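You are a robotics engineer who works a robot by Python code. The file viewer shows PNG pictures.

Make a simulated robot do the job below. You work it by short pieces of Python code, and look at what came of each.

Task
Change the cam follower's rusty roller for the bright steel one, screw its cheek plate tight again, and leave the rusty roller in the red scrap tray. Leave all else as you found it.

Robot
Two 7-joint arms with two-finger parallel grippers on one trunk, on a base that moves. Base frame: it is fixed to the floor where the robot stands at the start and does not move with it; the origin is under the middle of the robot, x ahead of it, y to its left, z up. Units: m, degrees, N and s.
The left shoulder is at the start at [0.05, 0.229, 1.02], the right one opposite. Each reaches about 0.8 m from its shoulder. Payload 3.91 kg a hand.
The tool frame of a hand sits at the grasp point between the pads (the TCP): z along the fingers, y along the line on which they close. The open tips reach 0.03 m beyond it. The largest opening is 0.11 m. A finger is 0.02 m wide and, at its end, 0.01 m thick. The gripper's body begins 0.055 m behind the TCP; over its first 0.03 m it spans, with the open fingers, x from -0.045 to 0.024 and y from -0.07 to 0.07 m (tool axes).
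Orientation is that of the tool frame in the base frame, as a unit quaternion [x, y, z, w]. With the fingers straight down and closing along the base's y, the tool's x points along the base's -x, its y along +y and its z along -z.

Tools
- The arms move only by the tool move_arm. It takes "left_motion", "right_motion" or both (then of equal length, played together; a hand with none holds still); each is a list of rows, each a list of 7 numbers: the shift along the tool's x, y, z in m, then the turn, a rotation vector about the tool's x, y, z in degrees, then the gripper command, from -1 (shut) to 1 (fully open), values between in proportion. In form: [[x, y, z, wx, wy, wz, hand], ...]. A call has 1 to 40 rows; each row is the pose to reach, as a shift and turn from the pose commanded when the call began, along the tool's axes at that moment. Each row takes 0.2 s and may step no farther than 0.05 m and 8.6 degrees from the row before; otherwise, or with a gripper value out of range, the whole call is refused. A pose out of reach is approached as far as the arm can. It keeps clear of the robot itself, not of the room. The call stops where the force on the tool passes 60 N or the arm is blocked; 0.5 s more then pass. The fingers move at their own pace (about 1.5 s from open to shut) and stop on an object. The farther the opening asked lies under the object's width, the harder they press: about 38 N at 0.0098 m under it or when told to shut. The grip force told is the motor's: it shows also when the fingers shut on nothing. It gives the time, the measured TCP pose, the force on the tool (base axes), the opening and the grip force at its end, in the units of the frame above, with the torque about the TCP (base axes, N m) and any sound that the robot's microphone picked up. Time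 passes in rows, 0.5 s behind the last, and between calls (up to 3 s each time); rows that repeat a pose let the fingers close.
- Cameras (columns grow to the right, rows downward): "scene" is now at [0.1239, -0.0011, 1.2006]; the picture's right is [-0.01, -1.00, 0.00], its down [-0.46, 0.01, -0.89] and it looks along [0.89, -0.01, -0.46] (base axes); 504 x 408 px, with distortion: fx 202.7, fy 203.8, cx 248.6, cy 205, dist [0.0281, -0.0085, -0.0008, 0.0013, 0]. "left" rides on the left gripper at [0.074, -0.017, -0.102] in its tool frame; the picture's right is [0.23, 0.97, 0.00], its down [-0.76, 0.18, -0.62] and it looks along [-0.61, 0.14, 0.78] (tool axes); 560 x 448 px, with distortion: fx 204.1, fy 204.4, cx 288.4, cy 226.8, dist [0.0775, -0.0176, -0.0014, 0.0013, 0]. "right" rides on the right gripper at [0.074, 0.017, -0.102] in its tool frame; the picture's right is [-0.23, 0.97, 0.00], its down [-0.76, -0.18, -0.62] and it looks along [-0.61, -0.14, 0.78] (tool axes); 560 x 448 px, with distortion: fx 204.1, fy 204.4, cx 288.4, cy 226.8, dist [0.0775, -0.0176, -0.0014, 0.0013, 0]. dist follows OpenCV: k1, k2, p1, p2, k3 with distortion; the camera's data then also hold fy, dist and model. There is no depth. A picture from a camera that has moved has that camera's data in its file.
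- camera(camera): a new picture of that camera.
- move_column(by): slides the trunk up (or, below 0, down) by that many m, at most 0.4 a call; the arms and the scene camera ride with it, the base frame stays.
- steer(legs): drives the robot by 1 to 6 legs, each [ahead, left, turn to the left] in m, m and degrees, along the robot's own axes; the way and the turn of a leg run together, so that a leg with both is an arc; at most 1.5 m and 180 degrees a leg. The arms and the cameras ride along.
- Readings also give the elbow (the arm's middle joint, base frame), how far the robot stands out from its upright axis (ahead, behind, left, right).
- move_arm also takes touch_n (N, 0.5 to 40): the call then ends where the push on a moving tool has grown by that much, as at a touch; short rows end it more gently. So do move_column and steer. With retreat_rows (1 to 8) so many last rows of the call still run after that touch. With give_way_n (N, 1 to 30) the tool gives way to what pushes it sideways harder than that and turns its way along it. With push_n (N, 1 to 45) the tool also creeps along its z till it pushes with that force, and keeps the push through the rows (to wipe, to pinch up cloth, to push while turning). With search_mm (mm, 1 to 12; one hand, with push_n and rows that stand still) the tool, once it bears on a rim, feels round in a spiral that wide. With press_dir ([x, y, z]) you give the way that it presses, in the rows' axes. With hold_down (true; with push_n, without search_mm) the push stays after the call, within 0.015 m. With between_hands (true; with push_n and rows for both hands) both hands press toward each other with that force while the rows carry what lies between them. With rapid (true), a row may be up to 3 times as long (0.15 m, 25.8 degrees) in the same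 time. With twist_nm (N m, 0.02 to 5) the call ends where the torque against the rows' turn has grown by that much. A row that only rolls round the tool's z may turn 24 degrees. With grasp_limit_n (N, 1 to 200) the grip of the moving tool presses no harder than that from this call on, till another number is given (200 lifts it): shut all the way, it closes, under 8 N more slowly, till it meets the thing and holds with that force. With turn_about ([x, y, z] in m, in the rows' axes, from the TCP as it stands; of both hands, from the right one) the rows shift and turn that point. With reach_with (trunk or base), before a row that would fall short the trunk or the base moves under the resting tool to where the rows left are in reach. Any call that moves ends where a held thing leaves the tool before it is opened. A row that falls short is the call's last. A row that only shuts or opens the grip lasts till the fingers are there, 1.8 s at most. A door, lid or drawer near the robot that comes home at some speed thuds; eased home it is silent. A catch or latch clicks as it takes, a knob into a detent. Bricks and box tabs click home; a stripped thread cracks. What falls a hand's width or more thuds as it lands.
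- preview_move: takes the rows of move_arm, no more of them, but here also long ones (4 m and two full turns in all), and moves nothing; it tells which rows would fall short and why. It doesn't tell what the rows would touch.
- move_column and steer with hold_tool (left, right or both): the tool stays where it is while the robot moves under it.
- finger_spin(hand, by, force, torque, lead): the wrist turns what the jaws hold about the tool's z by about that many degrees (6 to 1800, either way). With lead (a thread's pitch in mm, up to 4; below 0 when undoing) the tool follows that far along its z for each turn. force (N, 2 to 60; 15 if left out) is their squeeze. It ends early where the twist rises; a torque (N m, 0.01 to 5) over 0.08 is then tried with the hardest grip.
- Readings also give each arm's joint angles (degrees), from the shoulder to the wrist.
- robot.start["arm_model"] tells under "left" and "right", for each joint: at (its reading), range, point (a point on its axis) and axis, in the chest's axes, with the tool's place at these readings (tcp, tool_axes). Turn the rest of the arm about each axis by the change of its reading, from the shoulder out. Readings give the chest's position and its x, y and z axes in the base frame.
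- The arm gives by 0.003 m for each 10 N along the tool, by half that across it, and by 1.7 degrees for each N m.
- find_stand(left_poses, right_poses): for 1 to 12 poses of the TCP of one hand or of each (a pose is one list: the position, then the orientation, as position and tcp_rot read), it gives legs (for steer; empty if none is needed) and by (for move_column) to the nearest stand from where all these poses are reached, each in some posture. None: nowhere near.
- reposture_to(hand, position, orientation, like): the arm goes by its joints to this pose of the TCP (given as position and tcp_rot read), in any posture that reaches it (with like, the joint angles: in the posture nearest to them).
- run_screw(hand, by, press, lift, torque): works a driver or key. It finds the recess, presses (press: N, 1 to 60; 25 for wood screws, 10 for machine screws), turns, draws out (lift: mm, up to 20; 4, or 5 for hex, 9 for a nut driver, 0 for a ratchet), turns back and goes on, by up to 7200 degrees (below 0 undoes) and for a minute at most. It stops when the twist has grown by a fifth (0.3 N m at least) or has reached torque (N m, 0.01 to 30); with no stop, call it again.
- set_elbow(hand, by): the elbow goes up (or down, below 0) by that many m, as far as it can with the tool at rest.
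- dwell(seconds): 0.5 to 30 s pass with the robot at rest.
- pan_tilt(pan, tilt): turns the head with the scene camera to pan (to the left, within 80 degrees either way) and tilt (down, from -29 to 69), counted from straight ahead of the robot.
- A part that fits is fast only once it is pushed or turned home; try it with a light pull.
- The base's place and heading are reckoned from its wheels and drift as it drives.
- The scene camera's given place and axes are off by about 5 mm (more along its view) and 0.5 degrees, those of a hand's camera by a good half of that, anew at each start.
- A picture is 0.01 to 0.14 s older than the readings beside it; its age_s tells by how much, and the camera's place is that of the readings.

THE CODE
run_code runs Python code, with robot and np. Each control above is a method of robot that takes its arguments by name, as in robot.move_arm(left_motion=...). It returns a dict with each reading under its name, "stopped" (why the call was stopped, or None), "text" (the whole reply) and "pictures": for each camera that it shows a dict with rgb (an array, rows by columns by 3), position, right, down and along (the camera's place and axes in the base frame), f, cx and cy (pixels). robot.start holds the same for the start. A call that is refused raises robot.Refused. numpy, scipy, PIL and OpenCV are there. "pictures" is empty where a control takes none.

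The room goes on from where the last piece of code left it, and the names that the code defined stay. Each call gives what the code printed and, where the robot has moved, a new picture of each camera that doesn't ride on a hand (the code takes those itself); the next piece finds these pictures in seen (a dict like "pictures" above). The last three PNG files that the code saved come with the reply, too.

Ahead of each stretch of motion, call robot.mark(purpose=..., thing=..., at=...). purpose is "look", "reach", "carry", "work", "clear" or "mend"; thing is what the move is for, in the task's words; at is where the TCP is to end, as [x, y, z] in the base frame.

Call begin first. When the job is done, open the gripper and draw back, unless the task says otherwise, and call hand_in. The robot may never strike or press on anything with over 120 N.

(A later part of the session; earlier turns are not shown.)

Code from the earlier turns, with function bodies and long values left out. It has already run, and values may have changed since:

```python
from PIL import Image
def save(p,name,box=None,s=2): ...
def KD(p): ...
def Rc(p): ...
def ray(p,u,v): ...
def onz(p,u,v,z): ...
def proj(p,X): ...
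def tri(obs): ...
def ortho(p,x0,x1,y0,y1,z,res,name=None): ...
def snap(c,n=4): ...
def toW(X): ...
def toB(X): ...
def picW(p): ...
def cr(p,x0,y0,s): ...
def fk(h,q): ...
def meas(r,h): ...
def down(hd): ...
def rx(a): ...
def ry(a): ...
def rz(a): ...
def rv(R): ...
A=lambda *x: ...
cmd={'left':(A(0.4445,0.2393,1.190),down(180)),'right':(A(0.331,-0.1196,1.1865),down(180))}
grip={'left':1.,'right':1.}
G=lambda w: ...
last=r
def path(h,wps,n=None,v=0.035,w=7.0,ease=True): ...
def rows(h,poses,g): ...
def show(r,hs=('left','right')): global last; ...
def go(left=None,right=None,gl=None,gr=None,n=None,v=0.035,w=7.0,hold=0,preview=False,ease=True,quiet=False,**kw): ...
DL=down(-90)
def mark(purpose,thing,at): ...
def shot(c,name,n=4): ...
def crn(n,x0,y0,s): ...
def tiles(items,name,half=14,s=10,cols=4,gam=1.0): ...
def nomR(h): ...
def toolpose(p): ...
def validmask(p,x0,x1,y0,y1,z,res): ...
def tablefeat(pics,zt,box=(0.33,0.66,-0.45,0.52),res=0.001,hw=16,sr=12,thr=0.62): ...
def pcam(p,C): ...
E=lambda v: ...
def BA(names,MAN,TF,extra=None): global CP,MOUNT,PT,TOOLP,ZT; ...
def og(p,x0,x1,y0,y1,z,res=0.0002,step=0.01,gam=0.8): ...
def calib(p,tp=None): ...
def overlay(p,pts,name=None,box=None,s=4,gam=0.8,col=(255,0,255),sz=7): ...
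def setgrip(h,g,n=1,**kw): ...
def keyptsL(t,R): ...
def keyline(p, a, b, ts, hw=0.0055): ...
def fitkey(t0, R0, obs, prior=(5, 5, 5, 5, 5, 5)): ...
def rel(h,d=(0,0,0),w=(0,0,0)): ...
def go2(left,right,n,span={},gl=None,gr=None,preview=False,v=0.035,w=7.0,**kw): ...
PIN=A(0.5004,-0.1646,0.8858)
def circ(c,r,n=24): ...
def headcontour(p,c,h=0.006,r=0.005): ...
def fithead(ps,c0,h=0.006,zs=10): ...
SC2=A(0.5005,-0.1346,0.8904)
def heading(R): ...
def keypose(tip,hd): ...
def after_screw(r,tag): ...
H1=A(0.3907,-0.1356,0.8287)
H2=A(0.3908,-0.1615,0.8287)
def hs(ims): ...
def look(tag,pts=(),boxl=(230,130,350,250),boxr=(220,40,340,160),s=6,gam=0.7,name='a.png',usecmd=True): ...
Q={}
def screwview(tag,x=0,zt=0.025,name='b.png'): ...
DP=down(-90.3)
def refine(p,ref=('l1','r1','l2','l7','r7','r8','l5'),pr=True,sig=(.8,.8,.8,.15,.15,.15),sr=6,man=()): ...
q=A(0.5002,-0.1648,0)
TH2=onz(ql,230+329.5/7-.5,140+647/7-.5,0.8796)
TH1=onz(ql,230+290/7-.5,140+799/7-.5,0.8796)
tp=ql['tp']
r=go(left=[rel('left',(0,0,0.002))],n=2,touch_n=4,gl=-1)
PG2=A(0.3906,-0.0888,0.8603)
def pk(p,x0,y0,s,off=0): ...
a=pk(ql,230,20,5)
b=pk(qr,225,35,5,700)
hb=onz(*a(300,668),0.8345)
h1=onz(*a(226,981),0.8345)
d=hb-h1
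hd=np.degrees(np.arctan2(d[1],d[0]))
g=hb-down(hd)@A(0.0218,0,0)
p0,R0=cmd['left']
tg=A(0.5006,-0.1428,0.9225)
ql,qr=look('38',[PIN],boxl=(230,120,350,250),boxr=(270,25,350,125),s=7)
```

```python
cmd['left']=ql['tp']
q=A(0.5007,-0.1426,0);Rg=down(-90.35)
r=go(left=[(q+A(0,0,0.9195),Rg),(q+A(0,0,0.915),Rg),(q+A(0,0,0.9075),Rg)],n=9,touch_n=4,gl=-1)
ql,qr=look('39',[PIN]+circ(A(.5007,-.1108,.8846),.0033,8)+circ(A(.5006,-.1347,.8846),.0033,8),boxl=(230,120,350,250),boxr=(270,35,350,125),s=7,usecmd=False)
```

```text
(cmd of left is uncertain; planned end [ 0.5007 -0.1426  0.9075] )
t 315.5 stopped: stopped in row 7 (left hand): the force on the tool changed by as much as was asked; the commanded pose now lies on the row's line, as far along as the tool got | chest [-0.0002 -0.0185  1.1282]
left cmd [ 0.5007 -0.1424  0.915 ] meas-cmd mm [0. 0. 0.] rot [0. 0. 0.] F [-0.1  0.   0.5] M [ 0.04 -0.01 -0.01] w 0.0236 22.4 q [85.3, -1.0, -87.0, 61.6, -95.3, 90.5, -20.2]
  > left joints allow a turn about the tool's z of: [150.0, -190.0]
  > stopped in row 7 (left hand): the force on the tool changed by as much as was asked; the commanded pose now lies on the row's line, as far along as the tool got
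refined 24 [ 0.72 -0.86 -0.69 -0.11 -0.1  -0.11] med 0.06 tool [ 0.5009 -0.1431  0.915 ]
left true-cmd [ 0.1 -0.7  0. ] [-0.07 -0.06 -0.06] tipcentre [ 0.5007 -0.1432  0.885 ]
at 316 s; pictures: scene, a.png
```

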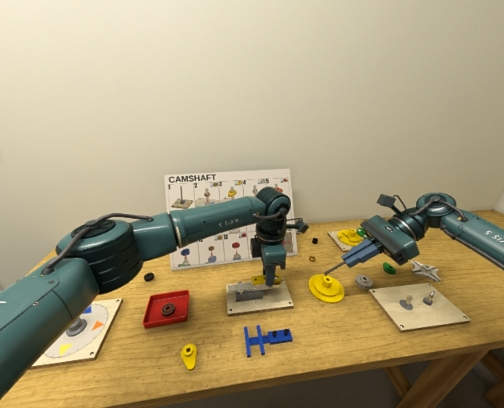

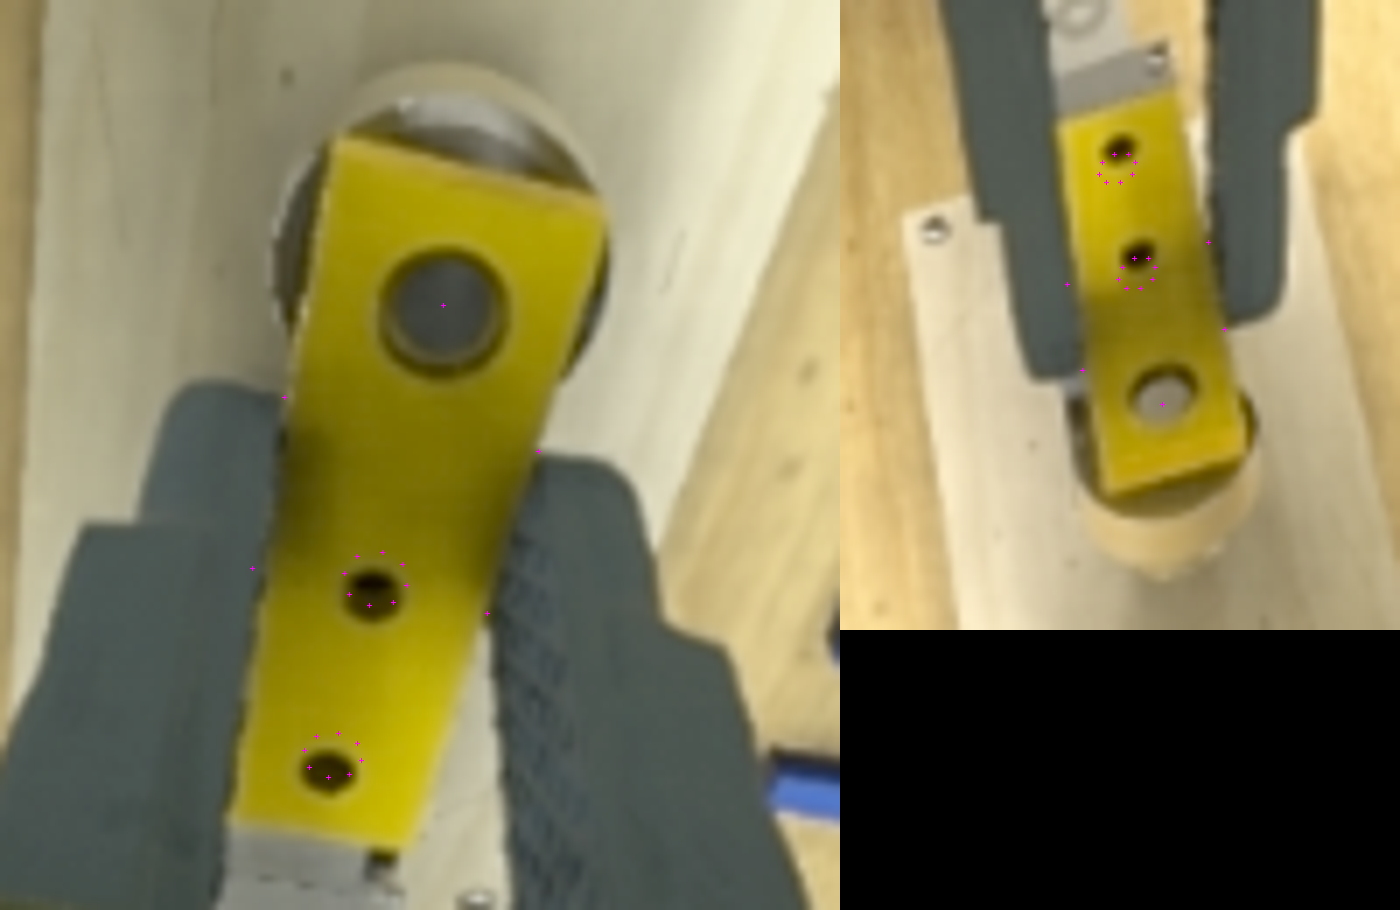

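```python
mark('work','cheek plate',A(0.5006,-0.143,0.911))
r=robot.move_arm(left_motion=[[0,0,0,0,0,0,-1]]*5,push_n=6,search_mm=1.5);show(r,['left'])
ql,qr=look('40',[PIN]+circ(A(.5007,-.1108,.8846),.0033,8)+circ(A(.5006,-.1347,.8846),.0033,8),boxl=(230,120,350,250),boxr=(270,35,350,125),s=7,usecmd=False)
```

```text
t 325.6 stopped: stopped in row 5 (left hand): it sank and bears again, or is held from two sides; the commanded pose is now the measured one | chest [-0.0006 -0.0184  1.1282]
left cmd [ 0.5007 -0.1424  0.915 ] meas-cmd mm [ 1.1  1.  -2.5] rot [ 0.02  0.16 -1.81] F [-3.   2.   1.6] M [ 0.06  0.07 -0.07] w 0.0236 22.5 q [85.1, -1.3, -87.4, 60.9, -95.1, 90.1, -22.5]
  > left joints allow a turn about the tool's z of: [150.0, -190.0]
  > the left tool went since the first touch: [0.0008, 0.0004, -0.0001]
  > stopped in row 5 (left hand): it sank and bears again, or is held from two sides; the commanded pose is now the measured one
refined 21 [ 0.38 -1.51 -1.22 -0.   -0.18 -0.18] med 0.08 tool [ 0.5016 -0.1432  0.9119]
left true-cmd [ 0.9 -0.8 -3.1] [ 0.   -0.   -1.95] tipcentre [ 0.5015 -0.1432  0.8819]
at 326 s; pictures: scene, a.png
```

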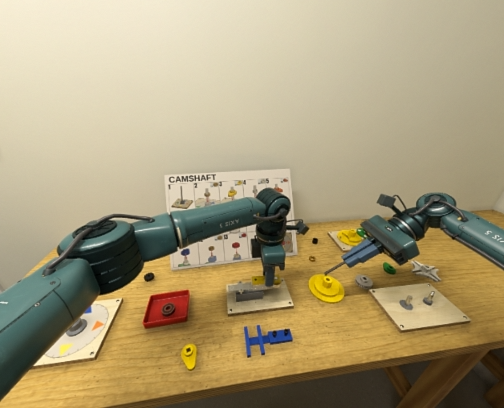

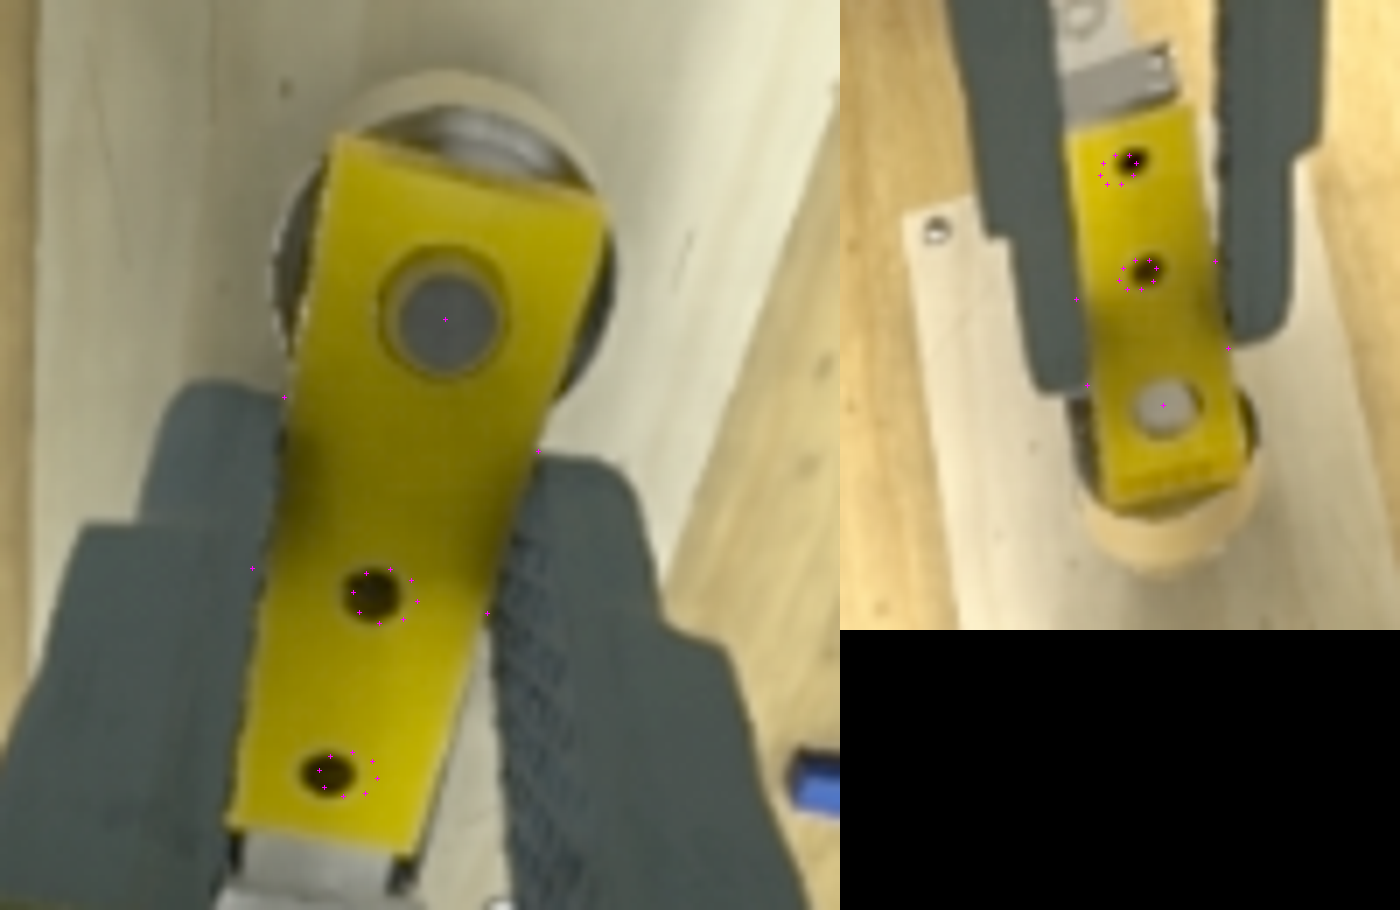

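```python
def plateholes(ql):
    g=ql['rgb'][...,0].astype(float);out=[]
    for c in (A(.5007,-.1108,.8846),A(.5006,-.1347,.8846)):
        o=ortho(ql,c[0]-.008,c[0]+.008,c[1]-.008,c[1]+.008,.8848,0.0001)[...,0].astype(float)
        m=o<(np.percentile(o,70)+np.percentile(o,3))/2;i,j=np.nonzero(m);out.append(A(c[0]+.008-i.mean()*1e-4,c[1]+.008-j.mean()*1e-4,np.sqrt(m.sum()/np.pi)*2e-4))
    return np.array(out)
print('before removal',plateholes(Q['l24']),plateholes(Q['l25']));ph=plateholes(ql);print('now',ph)
ang=np.degrees((ph[0,0]-0.5007)/0.054);print(ang)
cmd['left']=ql['tp'];p0,R0=cmd['left'];pv=A(0.5004,-0.1645,p0[2])
go(left=[(pv+rz(ang)@(p0-pv)+A(-0.0002,0.0002,0),rz(ang)@R0)],n=3,gl=-1)
ql,qr=look('41',[PIN]+circ(A(.5007,-.1108,.8846),.0033,8)+circ(A(.5006,-.1347,.8846),.0033,8),boxl=(230,120,350,250),boxr=(270,35,350,125),s=7,usecmd=False)
print(plateholes(ql))
```

```text
before removal [[ 0.5005 -0.1105  0.0061]
 [ 0.5003 -0.1344  0.0062]] [[ 0.5009 -0.1105  0.0061]
 [ 0.5006 -0.1346  0.0063]]
now [[ 0.5031 -0.1106  0.0065]
 [ 0.502  -0.1355  0.0067]]
2.543510262470183
t 326.4 stopped: None | chest [-0.0005 -0.0184  1.1282]
left cmd [ 0.5005 -0.1429  0.9119] meas-cmd mm [0.6 1.2 0.2] rot [ 0.18  0.14 -0.02] F [-2.   1.5  1.3] M [ 0.01  0.05 -0.05] w 0.0236 21.8 q [85.1, -1.2, -87.4, 61.2, -95.2, 90.2, -20.0]
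  > left joints allow a turn about the tool's z of: [150.0, -190.0]
refined 20 [-0.08 -1.1  -0.78 -0.14 -0.08 -0.66] med 0.08 tool [ 0.501  -0.1431  0.9119]
left true-cmd [ 0.5 -0.1  0. ] [ 0.04  0.03 -0.65] tipcentre [ 0.5008 -0.1431  0.8819]
[[ 0.5014 -0.1104  0.0063]
 [ 0.5017 -0.1353  0.0066]]
at 326 s; pictures: scene, a.png
```

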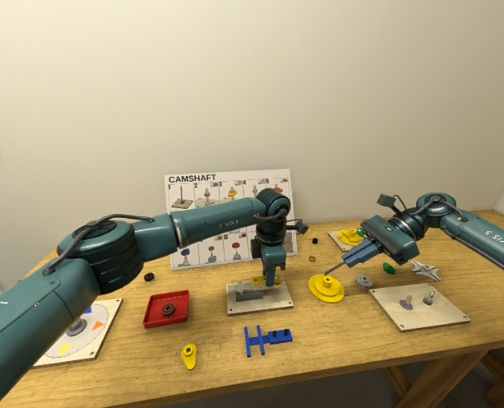

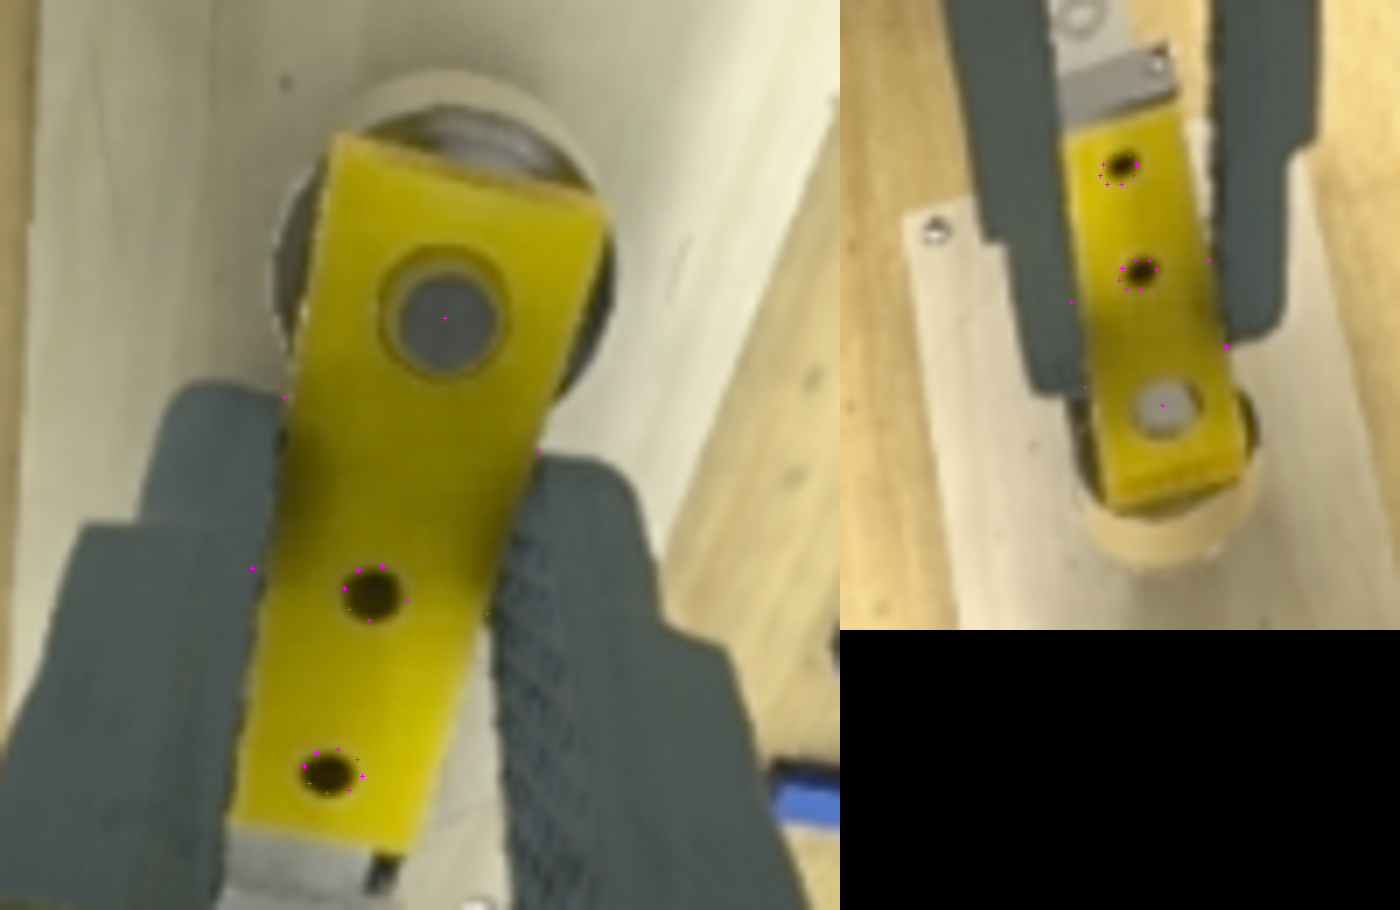

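```python
cmd['left']=ql['tp'];p0,R0=cmd['left'];ang=0.7
go(left=[(pv+rz(ang)@(p0-pv)+A(-0.0003,0.0002,-0.0006),rz(ang)@R0)],n=2,gl=-1)
ql,qr=look('42',[PIN]+circ(A(.5007,-.1108,.8846),.0033,8)+circ(A(.5006,-.1347,.8846),.0033,8),boxl=(230,120,350,250),boxr=(270,35,350,125),s=7,usecmd=False)
print(plateholes(ql))
Image.fromarray(np.vstack([og(q,0.48,0.52,-0.185,-0.08,0.8848,0.0001,gam=.55) for q in (Q['l25'],ql)])).save('b.png')
```

```text
t 326.8 stopped: None | chest [-0.0005 -0.0187  1.1282]
left cmd [ 0.5004 -0.1429  0.9113] meas-cmd mm [0.5 1.4 0.8] rot [-0.04 -0.03  0.67] F [-1.  -0.4  2. ] M [-0.03  0.02 -0.01] w 0.0236 22.2 q [85.1, -0.9, -87.3, 61.7, -95.2, 90.1, -19.1]
  > left joints allow a turn about the tool's z of: [150.0, -190.0]
refined 23 [ 0.59 -0.78 -0.91 -0.08 -0.08 -0.42] med 0.08 tool [ 0.5005 -0.1428  0.9119]
left true-cmd [0.1 0.  0.6] [-0.11 -0.12  0.23] tipcentre [ 0.5004 -0.1429  0.8819]
[[ 0.5004 -0.1103  0.0062]
 [ 0.5011 -0.1351  0.0064]]
at 327 s; pictures: scene, a.png, b.png
```

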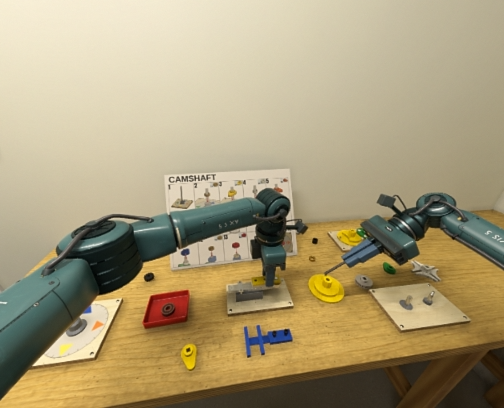

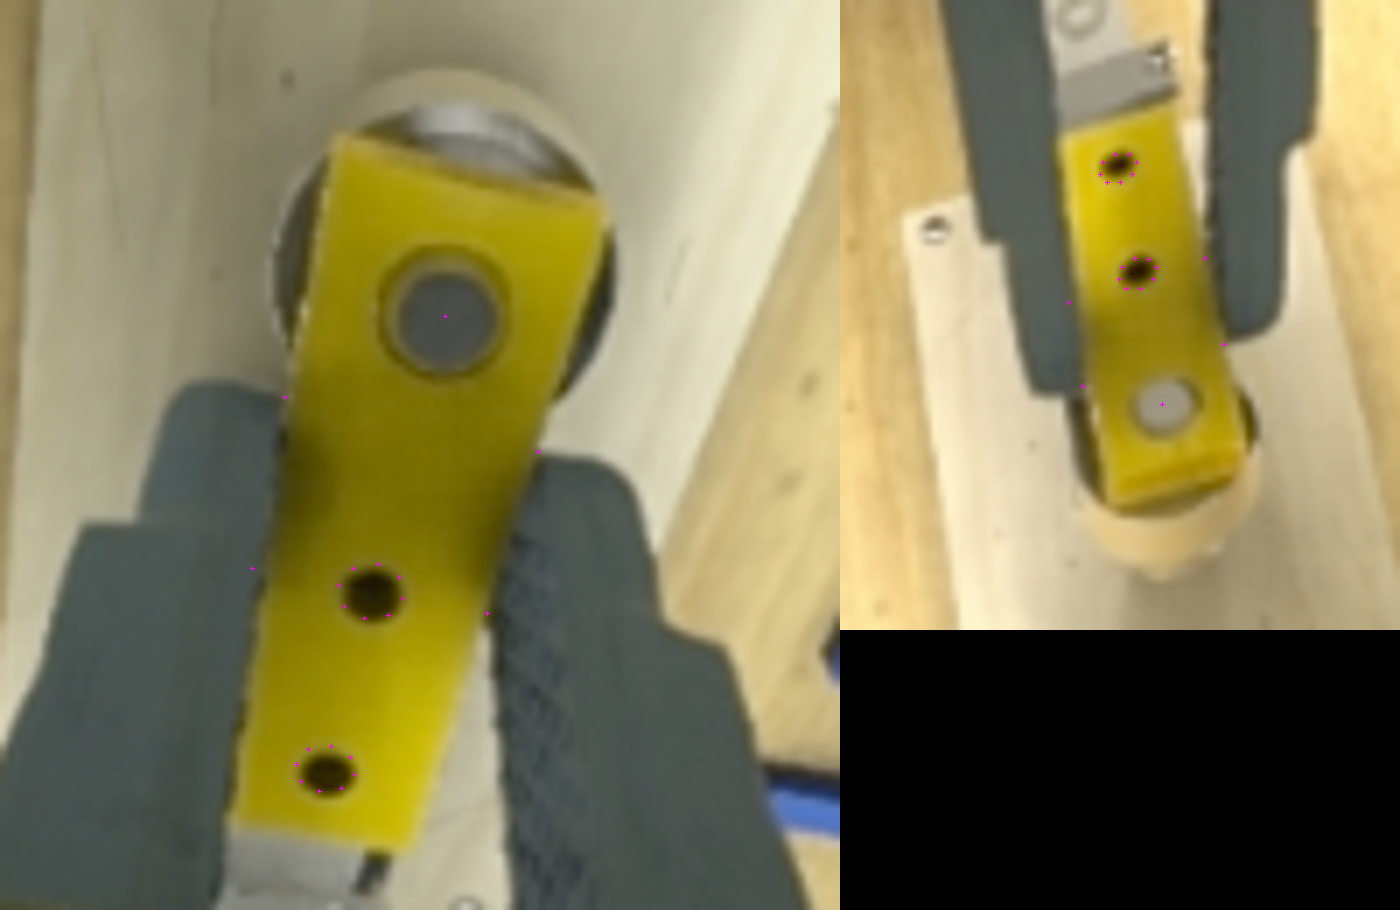

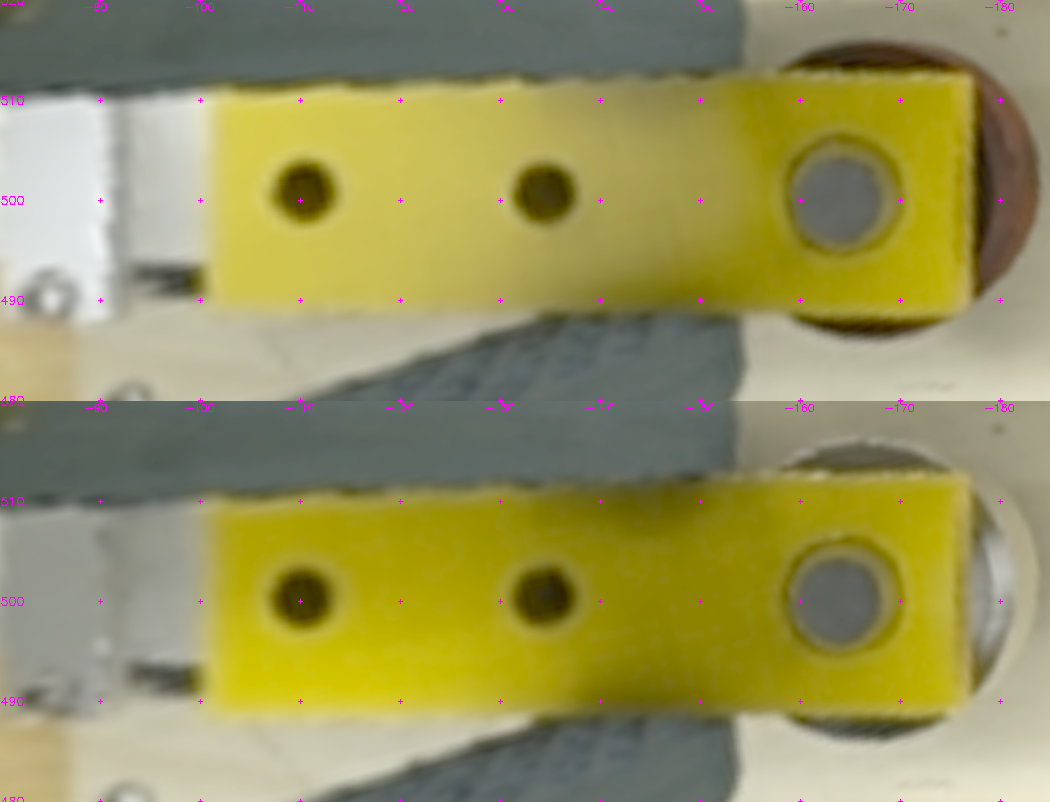

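```python
cmd['left']=ql['tp'];p0,R0=cmd['left']
mark('clear','cheek plate',p0+A(0,0,0.025))
setgrip('left',G(0.034))
SG=A(0.3917,-0.1618,0.8652)
mark('reach','cheek plate screw',SG)
go(left=[(p0+A(0,0,0.018),R0),(A(0.47,-0.148,0.938),DL),(SG+A(0.008,0,0.045),DL),(SG+A(0,0,0.013),DL)],n=9,gl=[G(.034)]*3+[G(0.022)]*6)
ql,qr=look('43',[PIN,H1,H2,A(0.3917,-0.1618,0.8394),A(0.3908,-0.1337,0.8391)]+circ(A(.5007,-.1108,.8846),.0033,8)+circ(A(.5006,-.1347,.8846),.0033,8),boxl=(240,140,340,240),boxr=(225,35,345,175),s=7)
overlay(ql,[PIN,PT['bFR'],PT['bBR']],'b.png',(0,20,240,260),4);
```

```text
t 327.4 stopped: None | chest [-0.0003 -0.0186  1.1282]
left cmd [ 0.5005 -0.1428  0.9119] meas-cmd mm [ 1.1  0.7 -1.5] rot [0.07 0.09 0.6 ] F [-0.3  0.1 -0.1] M [-0.01  0.01  0.02] w 0.0343 0.0 q [84.9, -0.9, -87.4, 61.7, -95.3, 90.0, -18.9]
  > left joints allow a turn about the tool's z of: [150.0, -190.0]
t 329.7 stopped: None | chest [-0.0003 -0.0185  1.1283]
left cmd [ 0.3917 -0.1618  0.8782] meas-cmd mm [ 0.2  0.1 -1.8] rot [0.28 0.21 0.75] F [0.3 0.4 0.1] M [0.   0.   0.02] w 0.0224 0.0 q [81.3, -0.4, -91.2, 83.2, -98.4, 88.1, 2.4]
  > left joints allow a turn about the tool's z of: [170.0, -170.0]
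refined 4 [ 0.28 -0.63  0.18 -0.01 -0.03  0.12] med 0.05 tool [ 0.3916 -0.1624  0.8776]
left true-cmd [-0.1 -0.6 -0.6] [0.13 0.1  0.62] tipcentre [ 0.3915 -0.1623  0.8476]
at 330 s; pictures: scene, a.png, b.png
```

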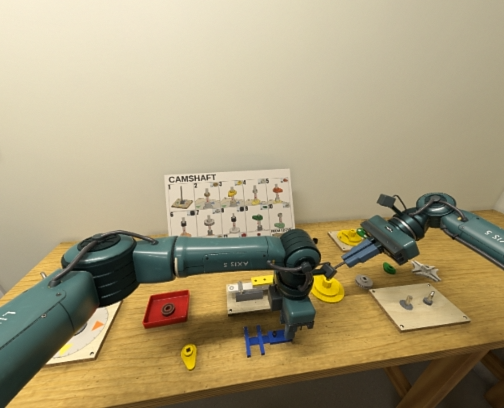

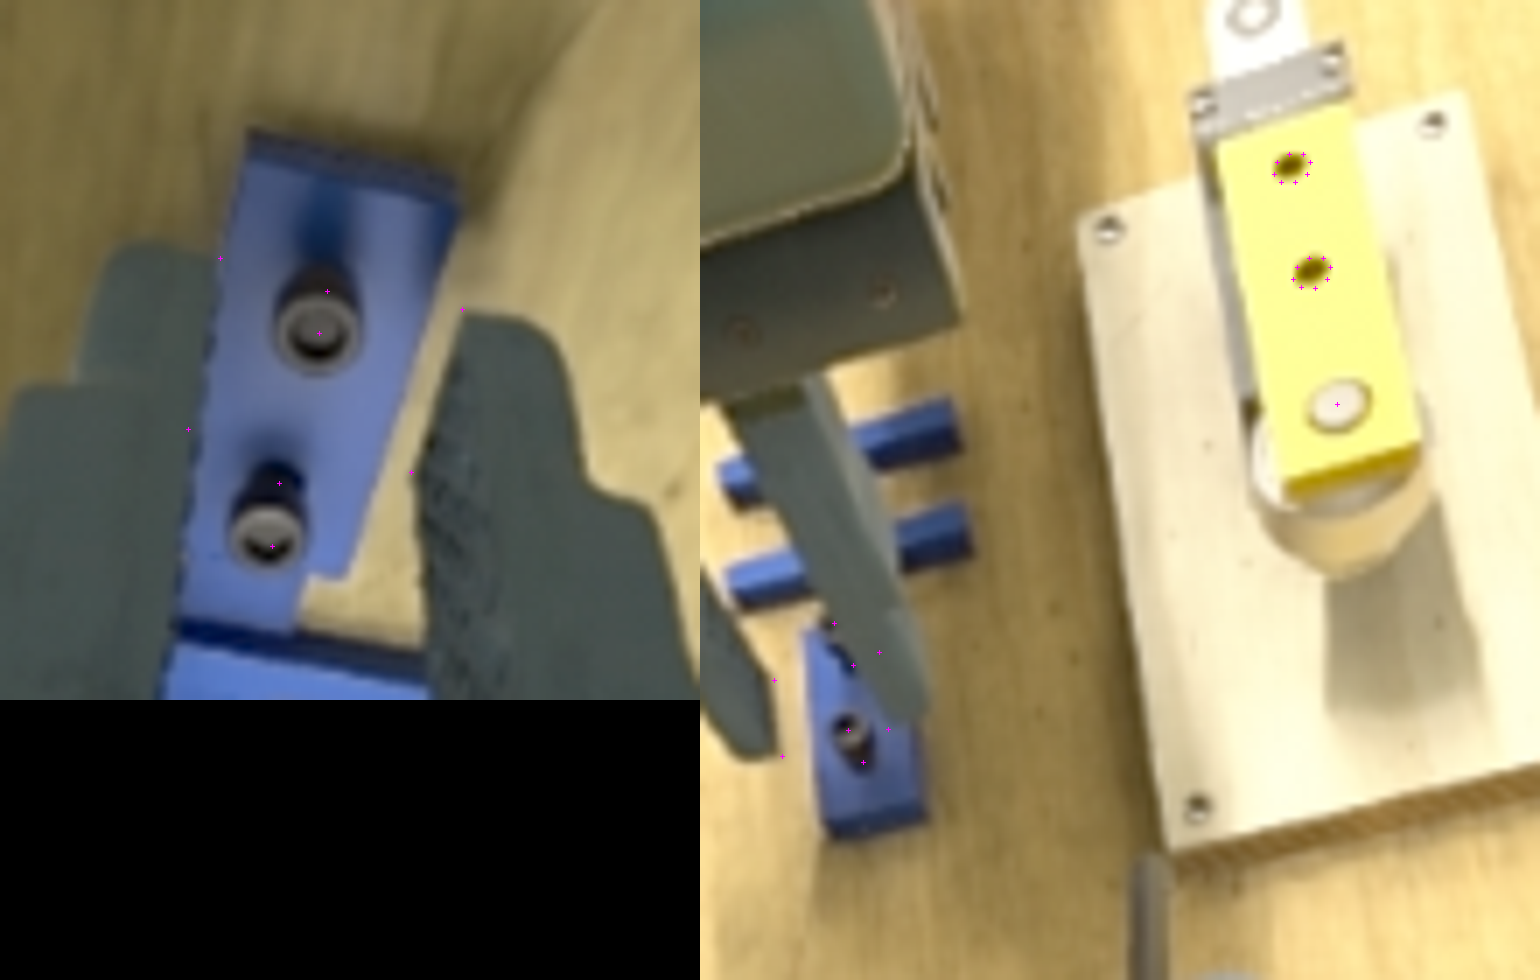

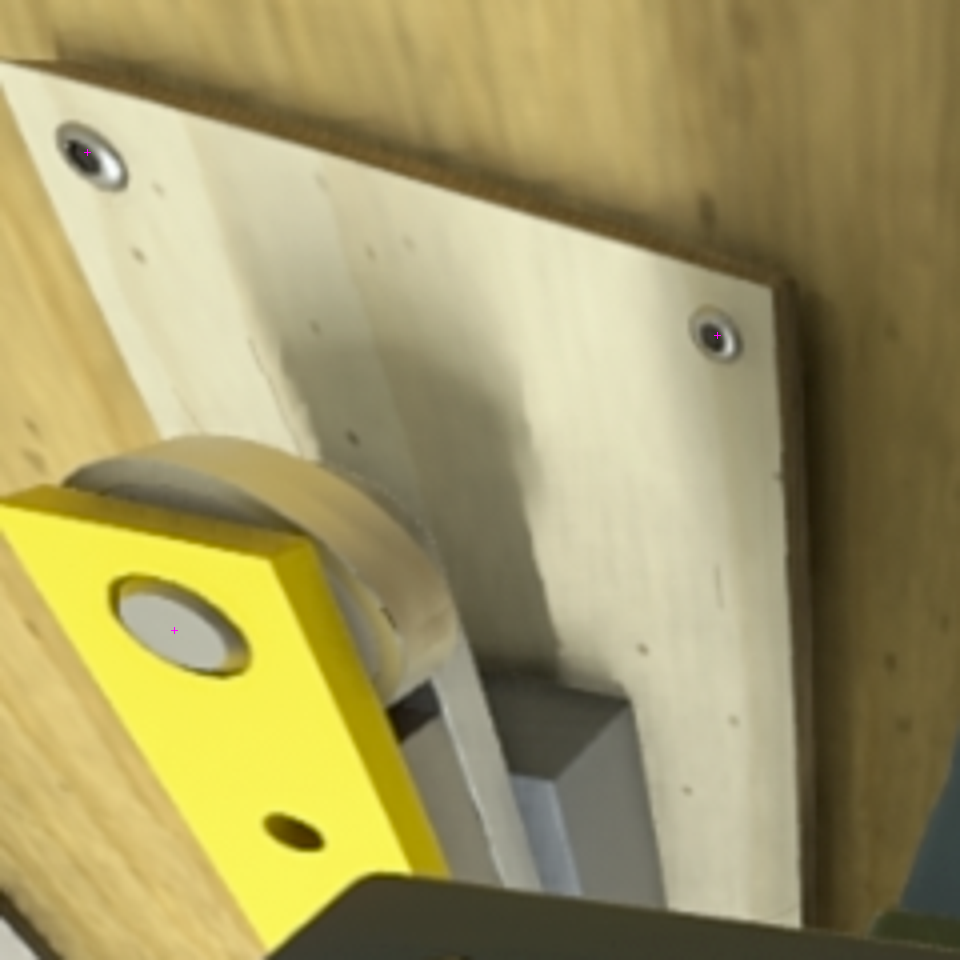

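```python
a=pk(ql,240,140,7);b=pk(qr,225,35,7,700);c=tri([a(317,331),b(848,730)]);print(c);c=onz(*a(317,331),0.8396);print(c,onz(*a(267,538),0.8396))
cmd['left']=((ql['tp'][0]+cmd['left'][0])/2,down(-89.4))
go(left=[(A(c[0],c[1],0.8652),DL)],n=3,gl=G(0.017))
setgrip('left',-1,grasp_limit_n=20)
assert 0.007<last['left_gripper_width']<0.011
ql,qr=look('44',[H2],name='c.png');t,R=ql['tp'];SIT=R.T@(c-t);print('head top in tool',SIT)
p0,R0=cmd['left'];D0=down(0)
PH2=A(0.5005,-0.1345,0.8848);PH1=A(0.5005,-0.1105,0.8848)
tg=PH2+A(0,0,0.047)-D0@A(SIT[0],0,0)
mark('carry','cheek plate screw',tg-A(0,0,0.01))
go(left=[(p0+A(0,0,0.014),R0),(p0+A(0.005,0,0.055),down(-78)),(A(0.45,-0.146,0.955),down(-35)),(tg+A(0,0,0.014),down(-2)),(tg,D0)],gl=-1,w=7.5)
ql,qr=look('45',[PIN]+circ(PH1,.0033,8)+circ(PH2,.0033,8),boxl=(230,140,350,230),boxr=(270,35,350,125),s=8,gam=.55)
t,R=ql['tp'];print('hole in tool',R.T@(PH2-t));screwview('45',SIT[0],SIT[2])
```

```text
(array([ 0.392 , -0.1624,  0.84  ]), [0.0, 0.0])
[ 0.392  -0.1621  0.8396] [ 0.3917 -0.135   0.8396]
t 330.8 stopped: None | chest [-0.0003 -0.0186  1.1282]
left cmd [ 0.392  -0.1621  0.8652] meas-cmd mm [-1.1 -0.6 -0.2] rot [0.18 0.14 0.33] F [ 0.4 -0.7 -0.2] M [ 0.01 -0.01 -0.02] w 0.0175 0.1 q [80.2, -0.5, -92.2, 82.5, -99.4, 86.9, 1.6]
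  > left joints allow a turn about the tool's z of: [170.0, -180.0]
t 331.7 stopped: None | chest [-0.0002 -0.0186  1.1282]
left cmd [ 0.392  -0.1621  0.8652] meas-cmd mm [-1.2 -0.7 -0.3] rot [0.18 0.14 0.33] F [-0.1  1.5  1. ] M [ 0.   -0.02  0.02] w 0.009 21.4 q [80.2, -0.5, -92.2, 82.5, -99.4, 86.9, 1.6]
  > left joints allow a turn about the tool's z of: [170.0, -180.0]
refined 3 [ 0.26 -0.5  -0.45 -0.   -0.   -0.04] med 0.05 tool [ 0.3918 -0.1627  0.865 ]
left true-cmd [-0.2 -0.5 -0.2] [0.15 0.08 0.17] tipcentre [ 0.3917 -0.1626  0.835 ]
head top in tool [-0.0005 -0.0002  0.0254]
t 335.2 stopped: None | chest [-0.0003 -0.0186  1.1282]
left cmd [ 0.501  -0.1345  0.9318] meas-cmd mm [ 0.7  0.3 -2.7] rot [ 0.23 -0.03 -0.06] F [-0.1  0.7  0.7] M [-0.03 -0.02 -0.01] w 0.0089 22.1 q [86.0, 0.4, -85.3, 63.5, -95.6, 92.5, 70.6]
  > left joints allow a turn about the tool's z of: [240.0, -100.0]
refined 58 [ 1.12 -0.85 -0.91  0.04  0.07 -0.23] med 0.04 tool [ 0.5026 -0.1356  0.9296]
left true-cmd [ 1.6 -1.1 -2.2] [ 0.14  0.07 -0.26] tipcentre [ 0.5026 -0.1355  0.8996]
hole in tool [-0.002  -0.0009  0.0448]
at 335 s; pictures: scene, c.png, a.png, b.png
```

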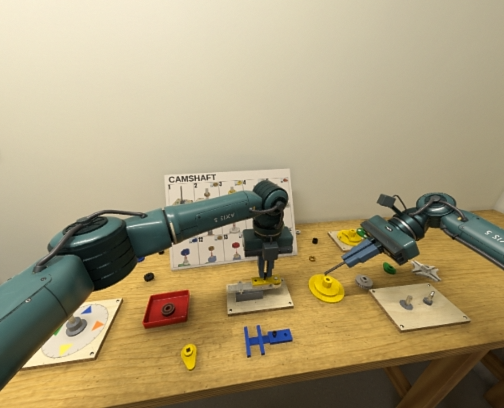

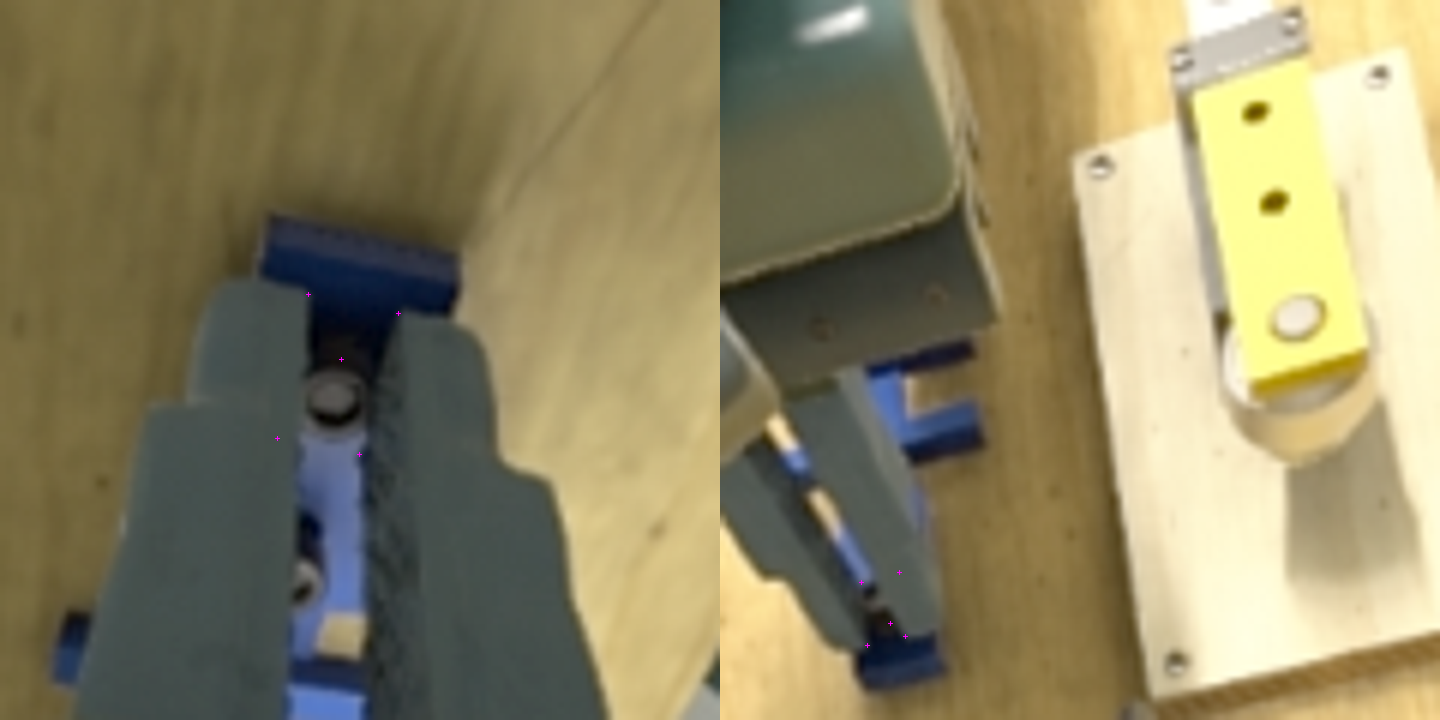

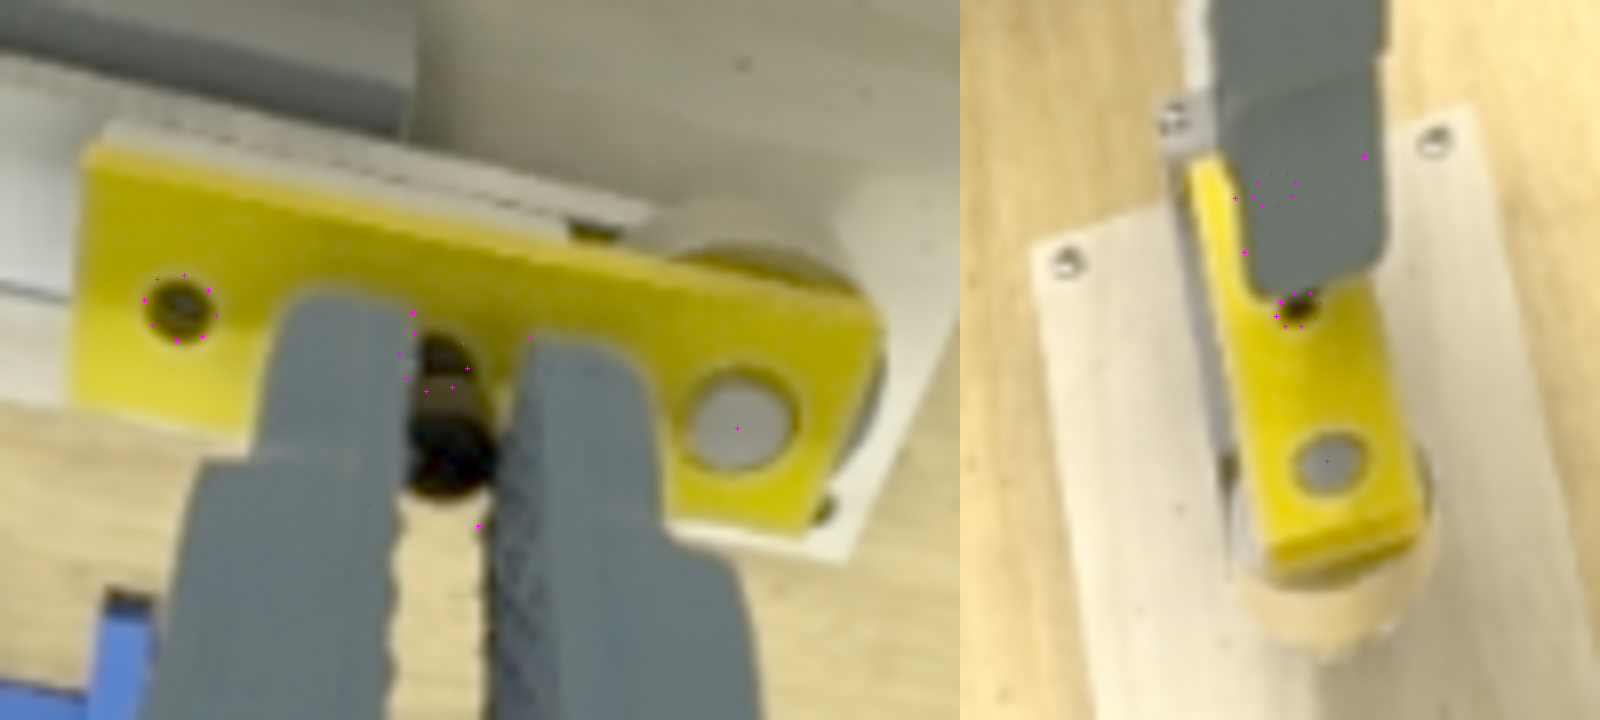

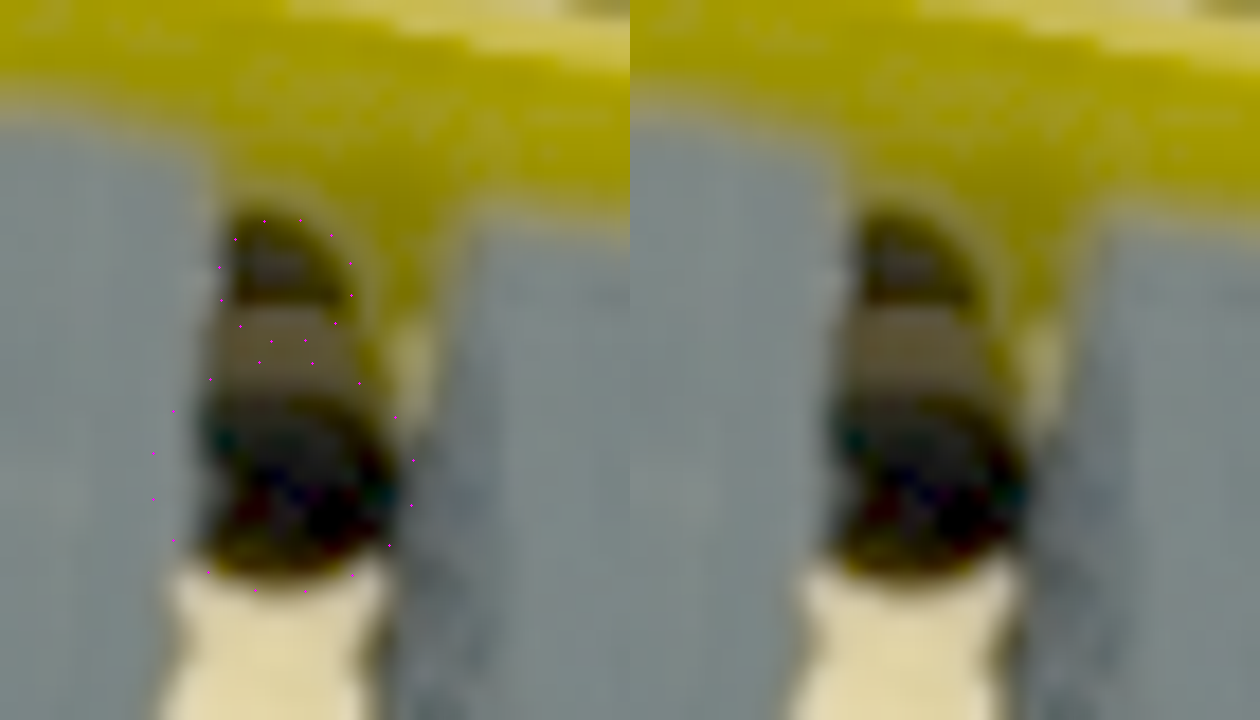

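```python
cmd['left']=ql['tp'];q=A(0.5009,-0.1347,0)
r=go(left=[(q+A(0,0,0.928),D0),(q+A(0,0,0.924),D0),(q+A(0,0,0.917),D0)],n=8,touch_n=3,gl=-1)
ql,qr=look('46',[PIN]+circ(PH1,.0033,8)+circ(PH2,.0033,8),boxl=(230,140,350,230),boxr=(270,35,350,125),s=8,gam=.55,usecmd=False)
```

```text
(cmd of left is uncertain; planned end [ 0.5009 -0.1347  0.917 ] )
t 337.6 stopped: stopped in row 8 (left hand): the force on the tool changed by as much as was asked; the commanded pose now lies on the row's line, as far along as the tool got | chest [-0.0003 -0.0185  1.1282]
left cmd [ 0.5003 -0.1334  0.9202] meas-cmd mm [0. 0. 0.] rot [0. 0. 0.] F [0. 0. 0.] M [ 0.03 -0.02  0.01] w 0.0089 21.7 q [85.1, 0.7, -85.9, 64.2, -96.3, 91.5, 71.4]
  > left joints allow a turn about the tool's z of: [240.0, -100.0]
  > stopped in row 8 (left hand): the force on the tool changed by as much as was asked; the commanded pose now lies on the row's line, as far along as the tool got
refined 55 [ 0.93 -0.16 -0.5   0.01  0.06 -0.21] med 0.05 tool [ 0.5009 -0.1347  0.9196]
left true-cmd [ 0.6 -1.3 -0.6] [ 0.03  0.03 -0.29] tipcentre [ 0.501  -0.1346  0.8896]
at 338 s; pictures: scene, a.png
```

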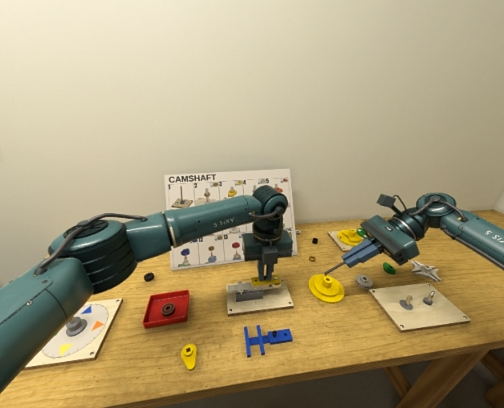

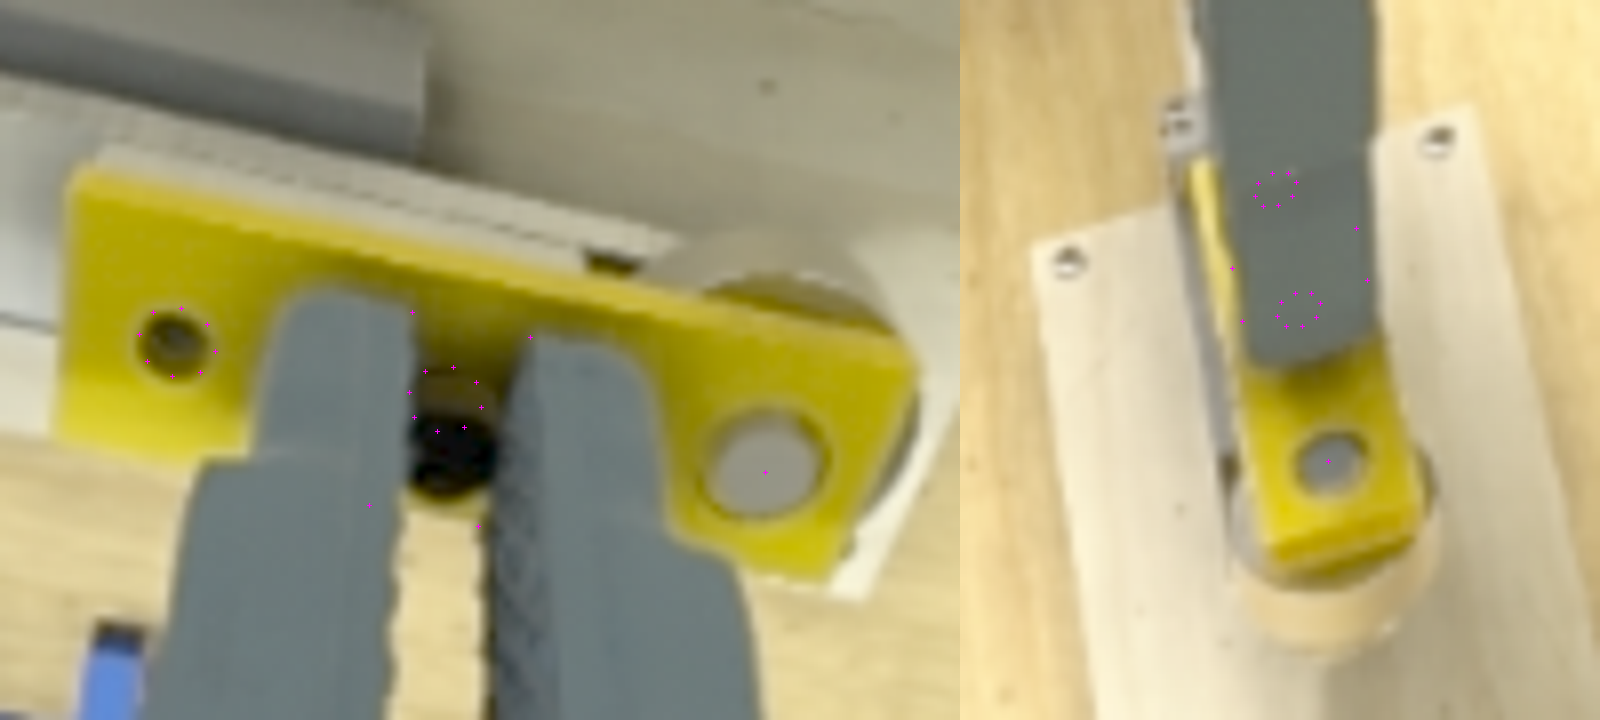

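```python
mark('work','cheek plate screw',A(0.5006,-0.1346,0.916))
r=robot.finger_spin(hand='left',by=1260,lead=1,force=15)
show(r,['left'])
grip['left']=-1 if r['left_gripper_width']<0.011 else G(r['left_gripper_width'])
ql,qr=look('47',[PIN]+circ(PH1,.0033,8)+circ(SC2+A(0,0,.0007),.005,8),boxl=(230,140,350,230),boxr=(270,35,350,125),s=8,gam=.55,usecmd=False)
```

```text
t 386.1 stopped: None | chest [-0.0003 -0.0186  1.1282]
left cmd [ 0.5003 -0.1334  0.9202] meas-cmd mm [ 0.6 -0.6 -5.4] rot [   0.55    0.53 -120.58] F [-0.7 -0.3 -0.3] M [-0.    0.02  0.  ] w 0.0169 0.1 q [88.3, 0.6, -92.0, 64.0, -91.0, 87.8, -48.9]
  > fingers rolled: 1260.0
  > strokes: 10
refined 20 [-0.07 -0.18  0.56 -0.03 -0.03 -0.21] med 0.04 tool [ 0.5006 -0.1338  0.9158]
left true-cmd [ 0.4 -0.4 -4.4] [   0.55    0.49 -120.82] tipcentre [ 0.5008 -0.1336  0.8858]
at 386 s; pictures: scene, a.png
```

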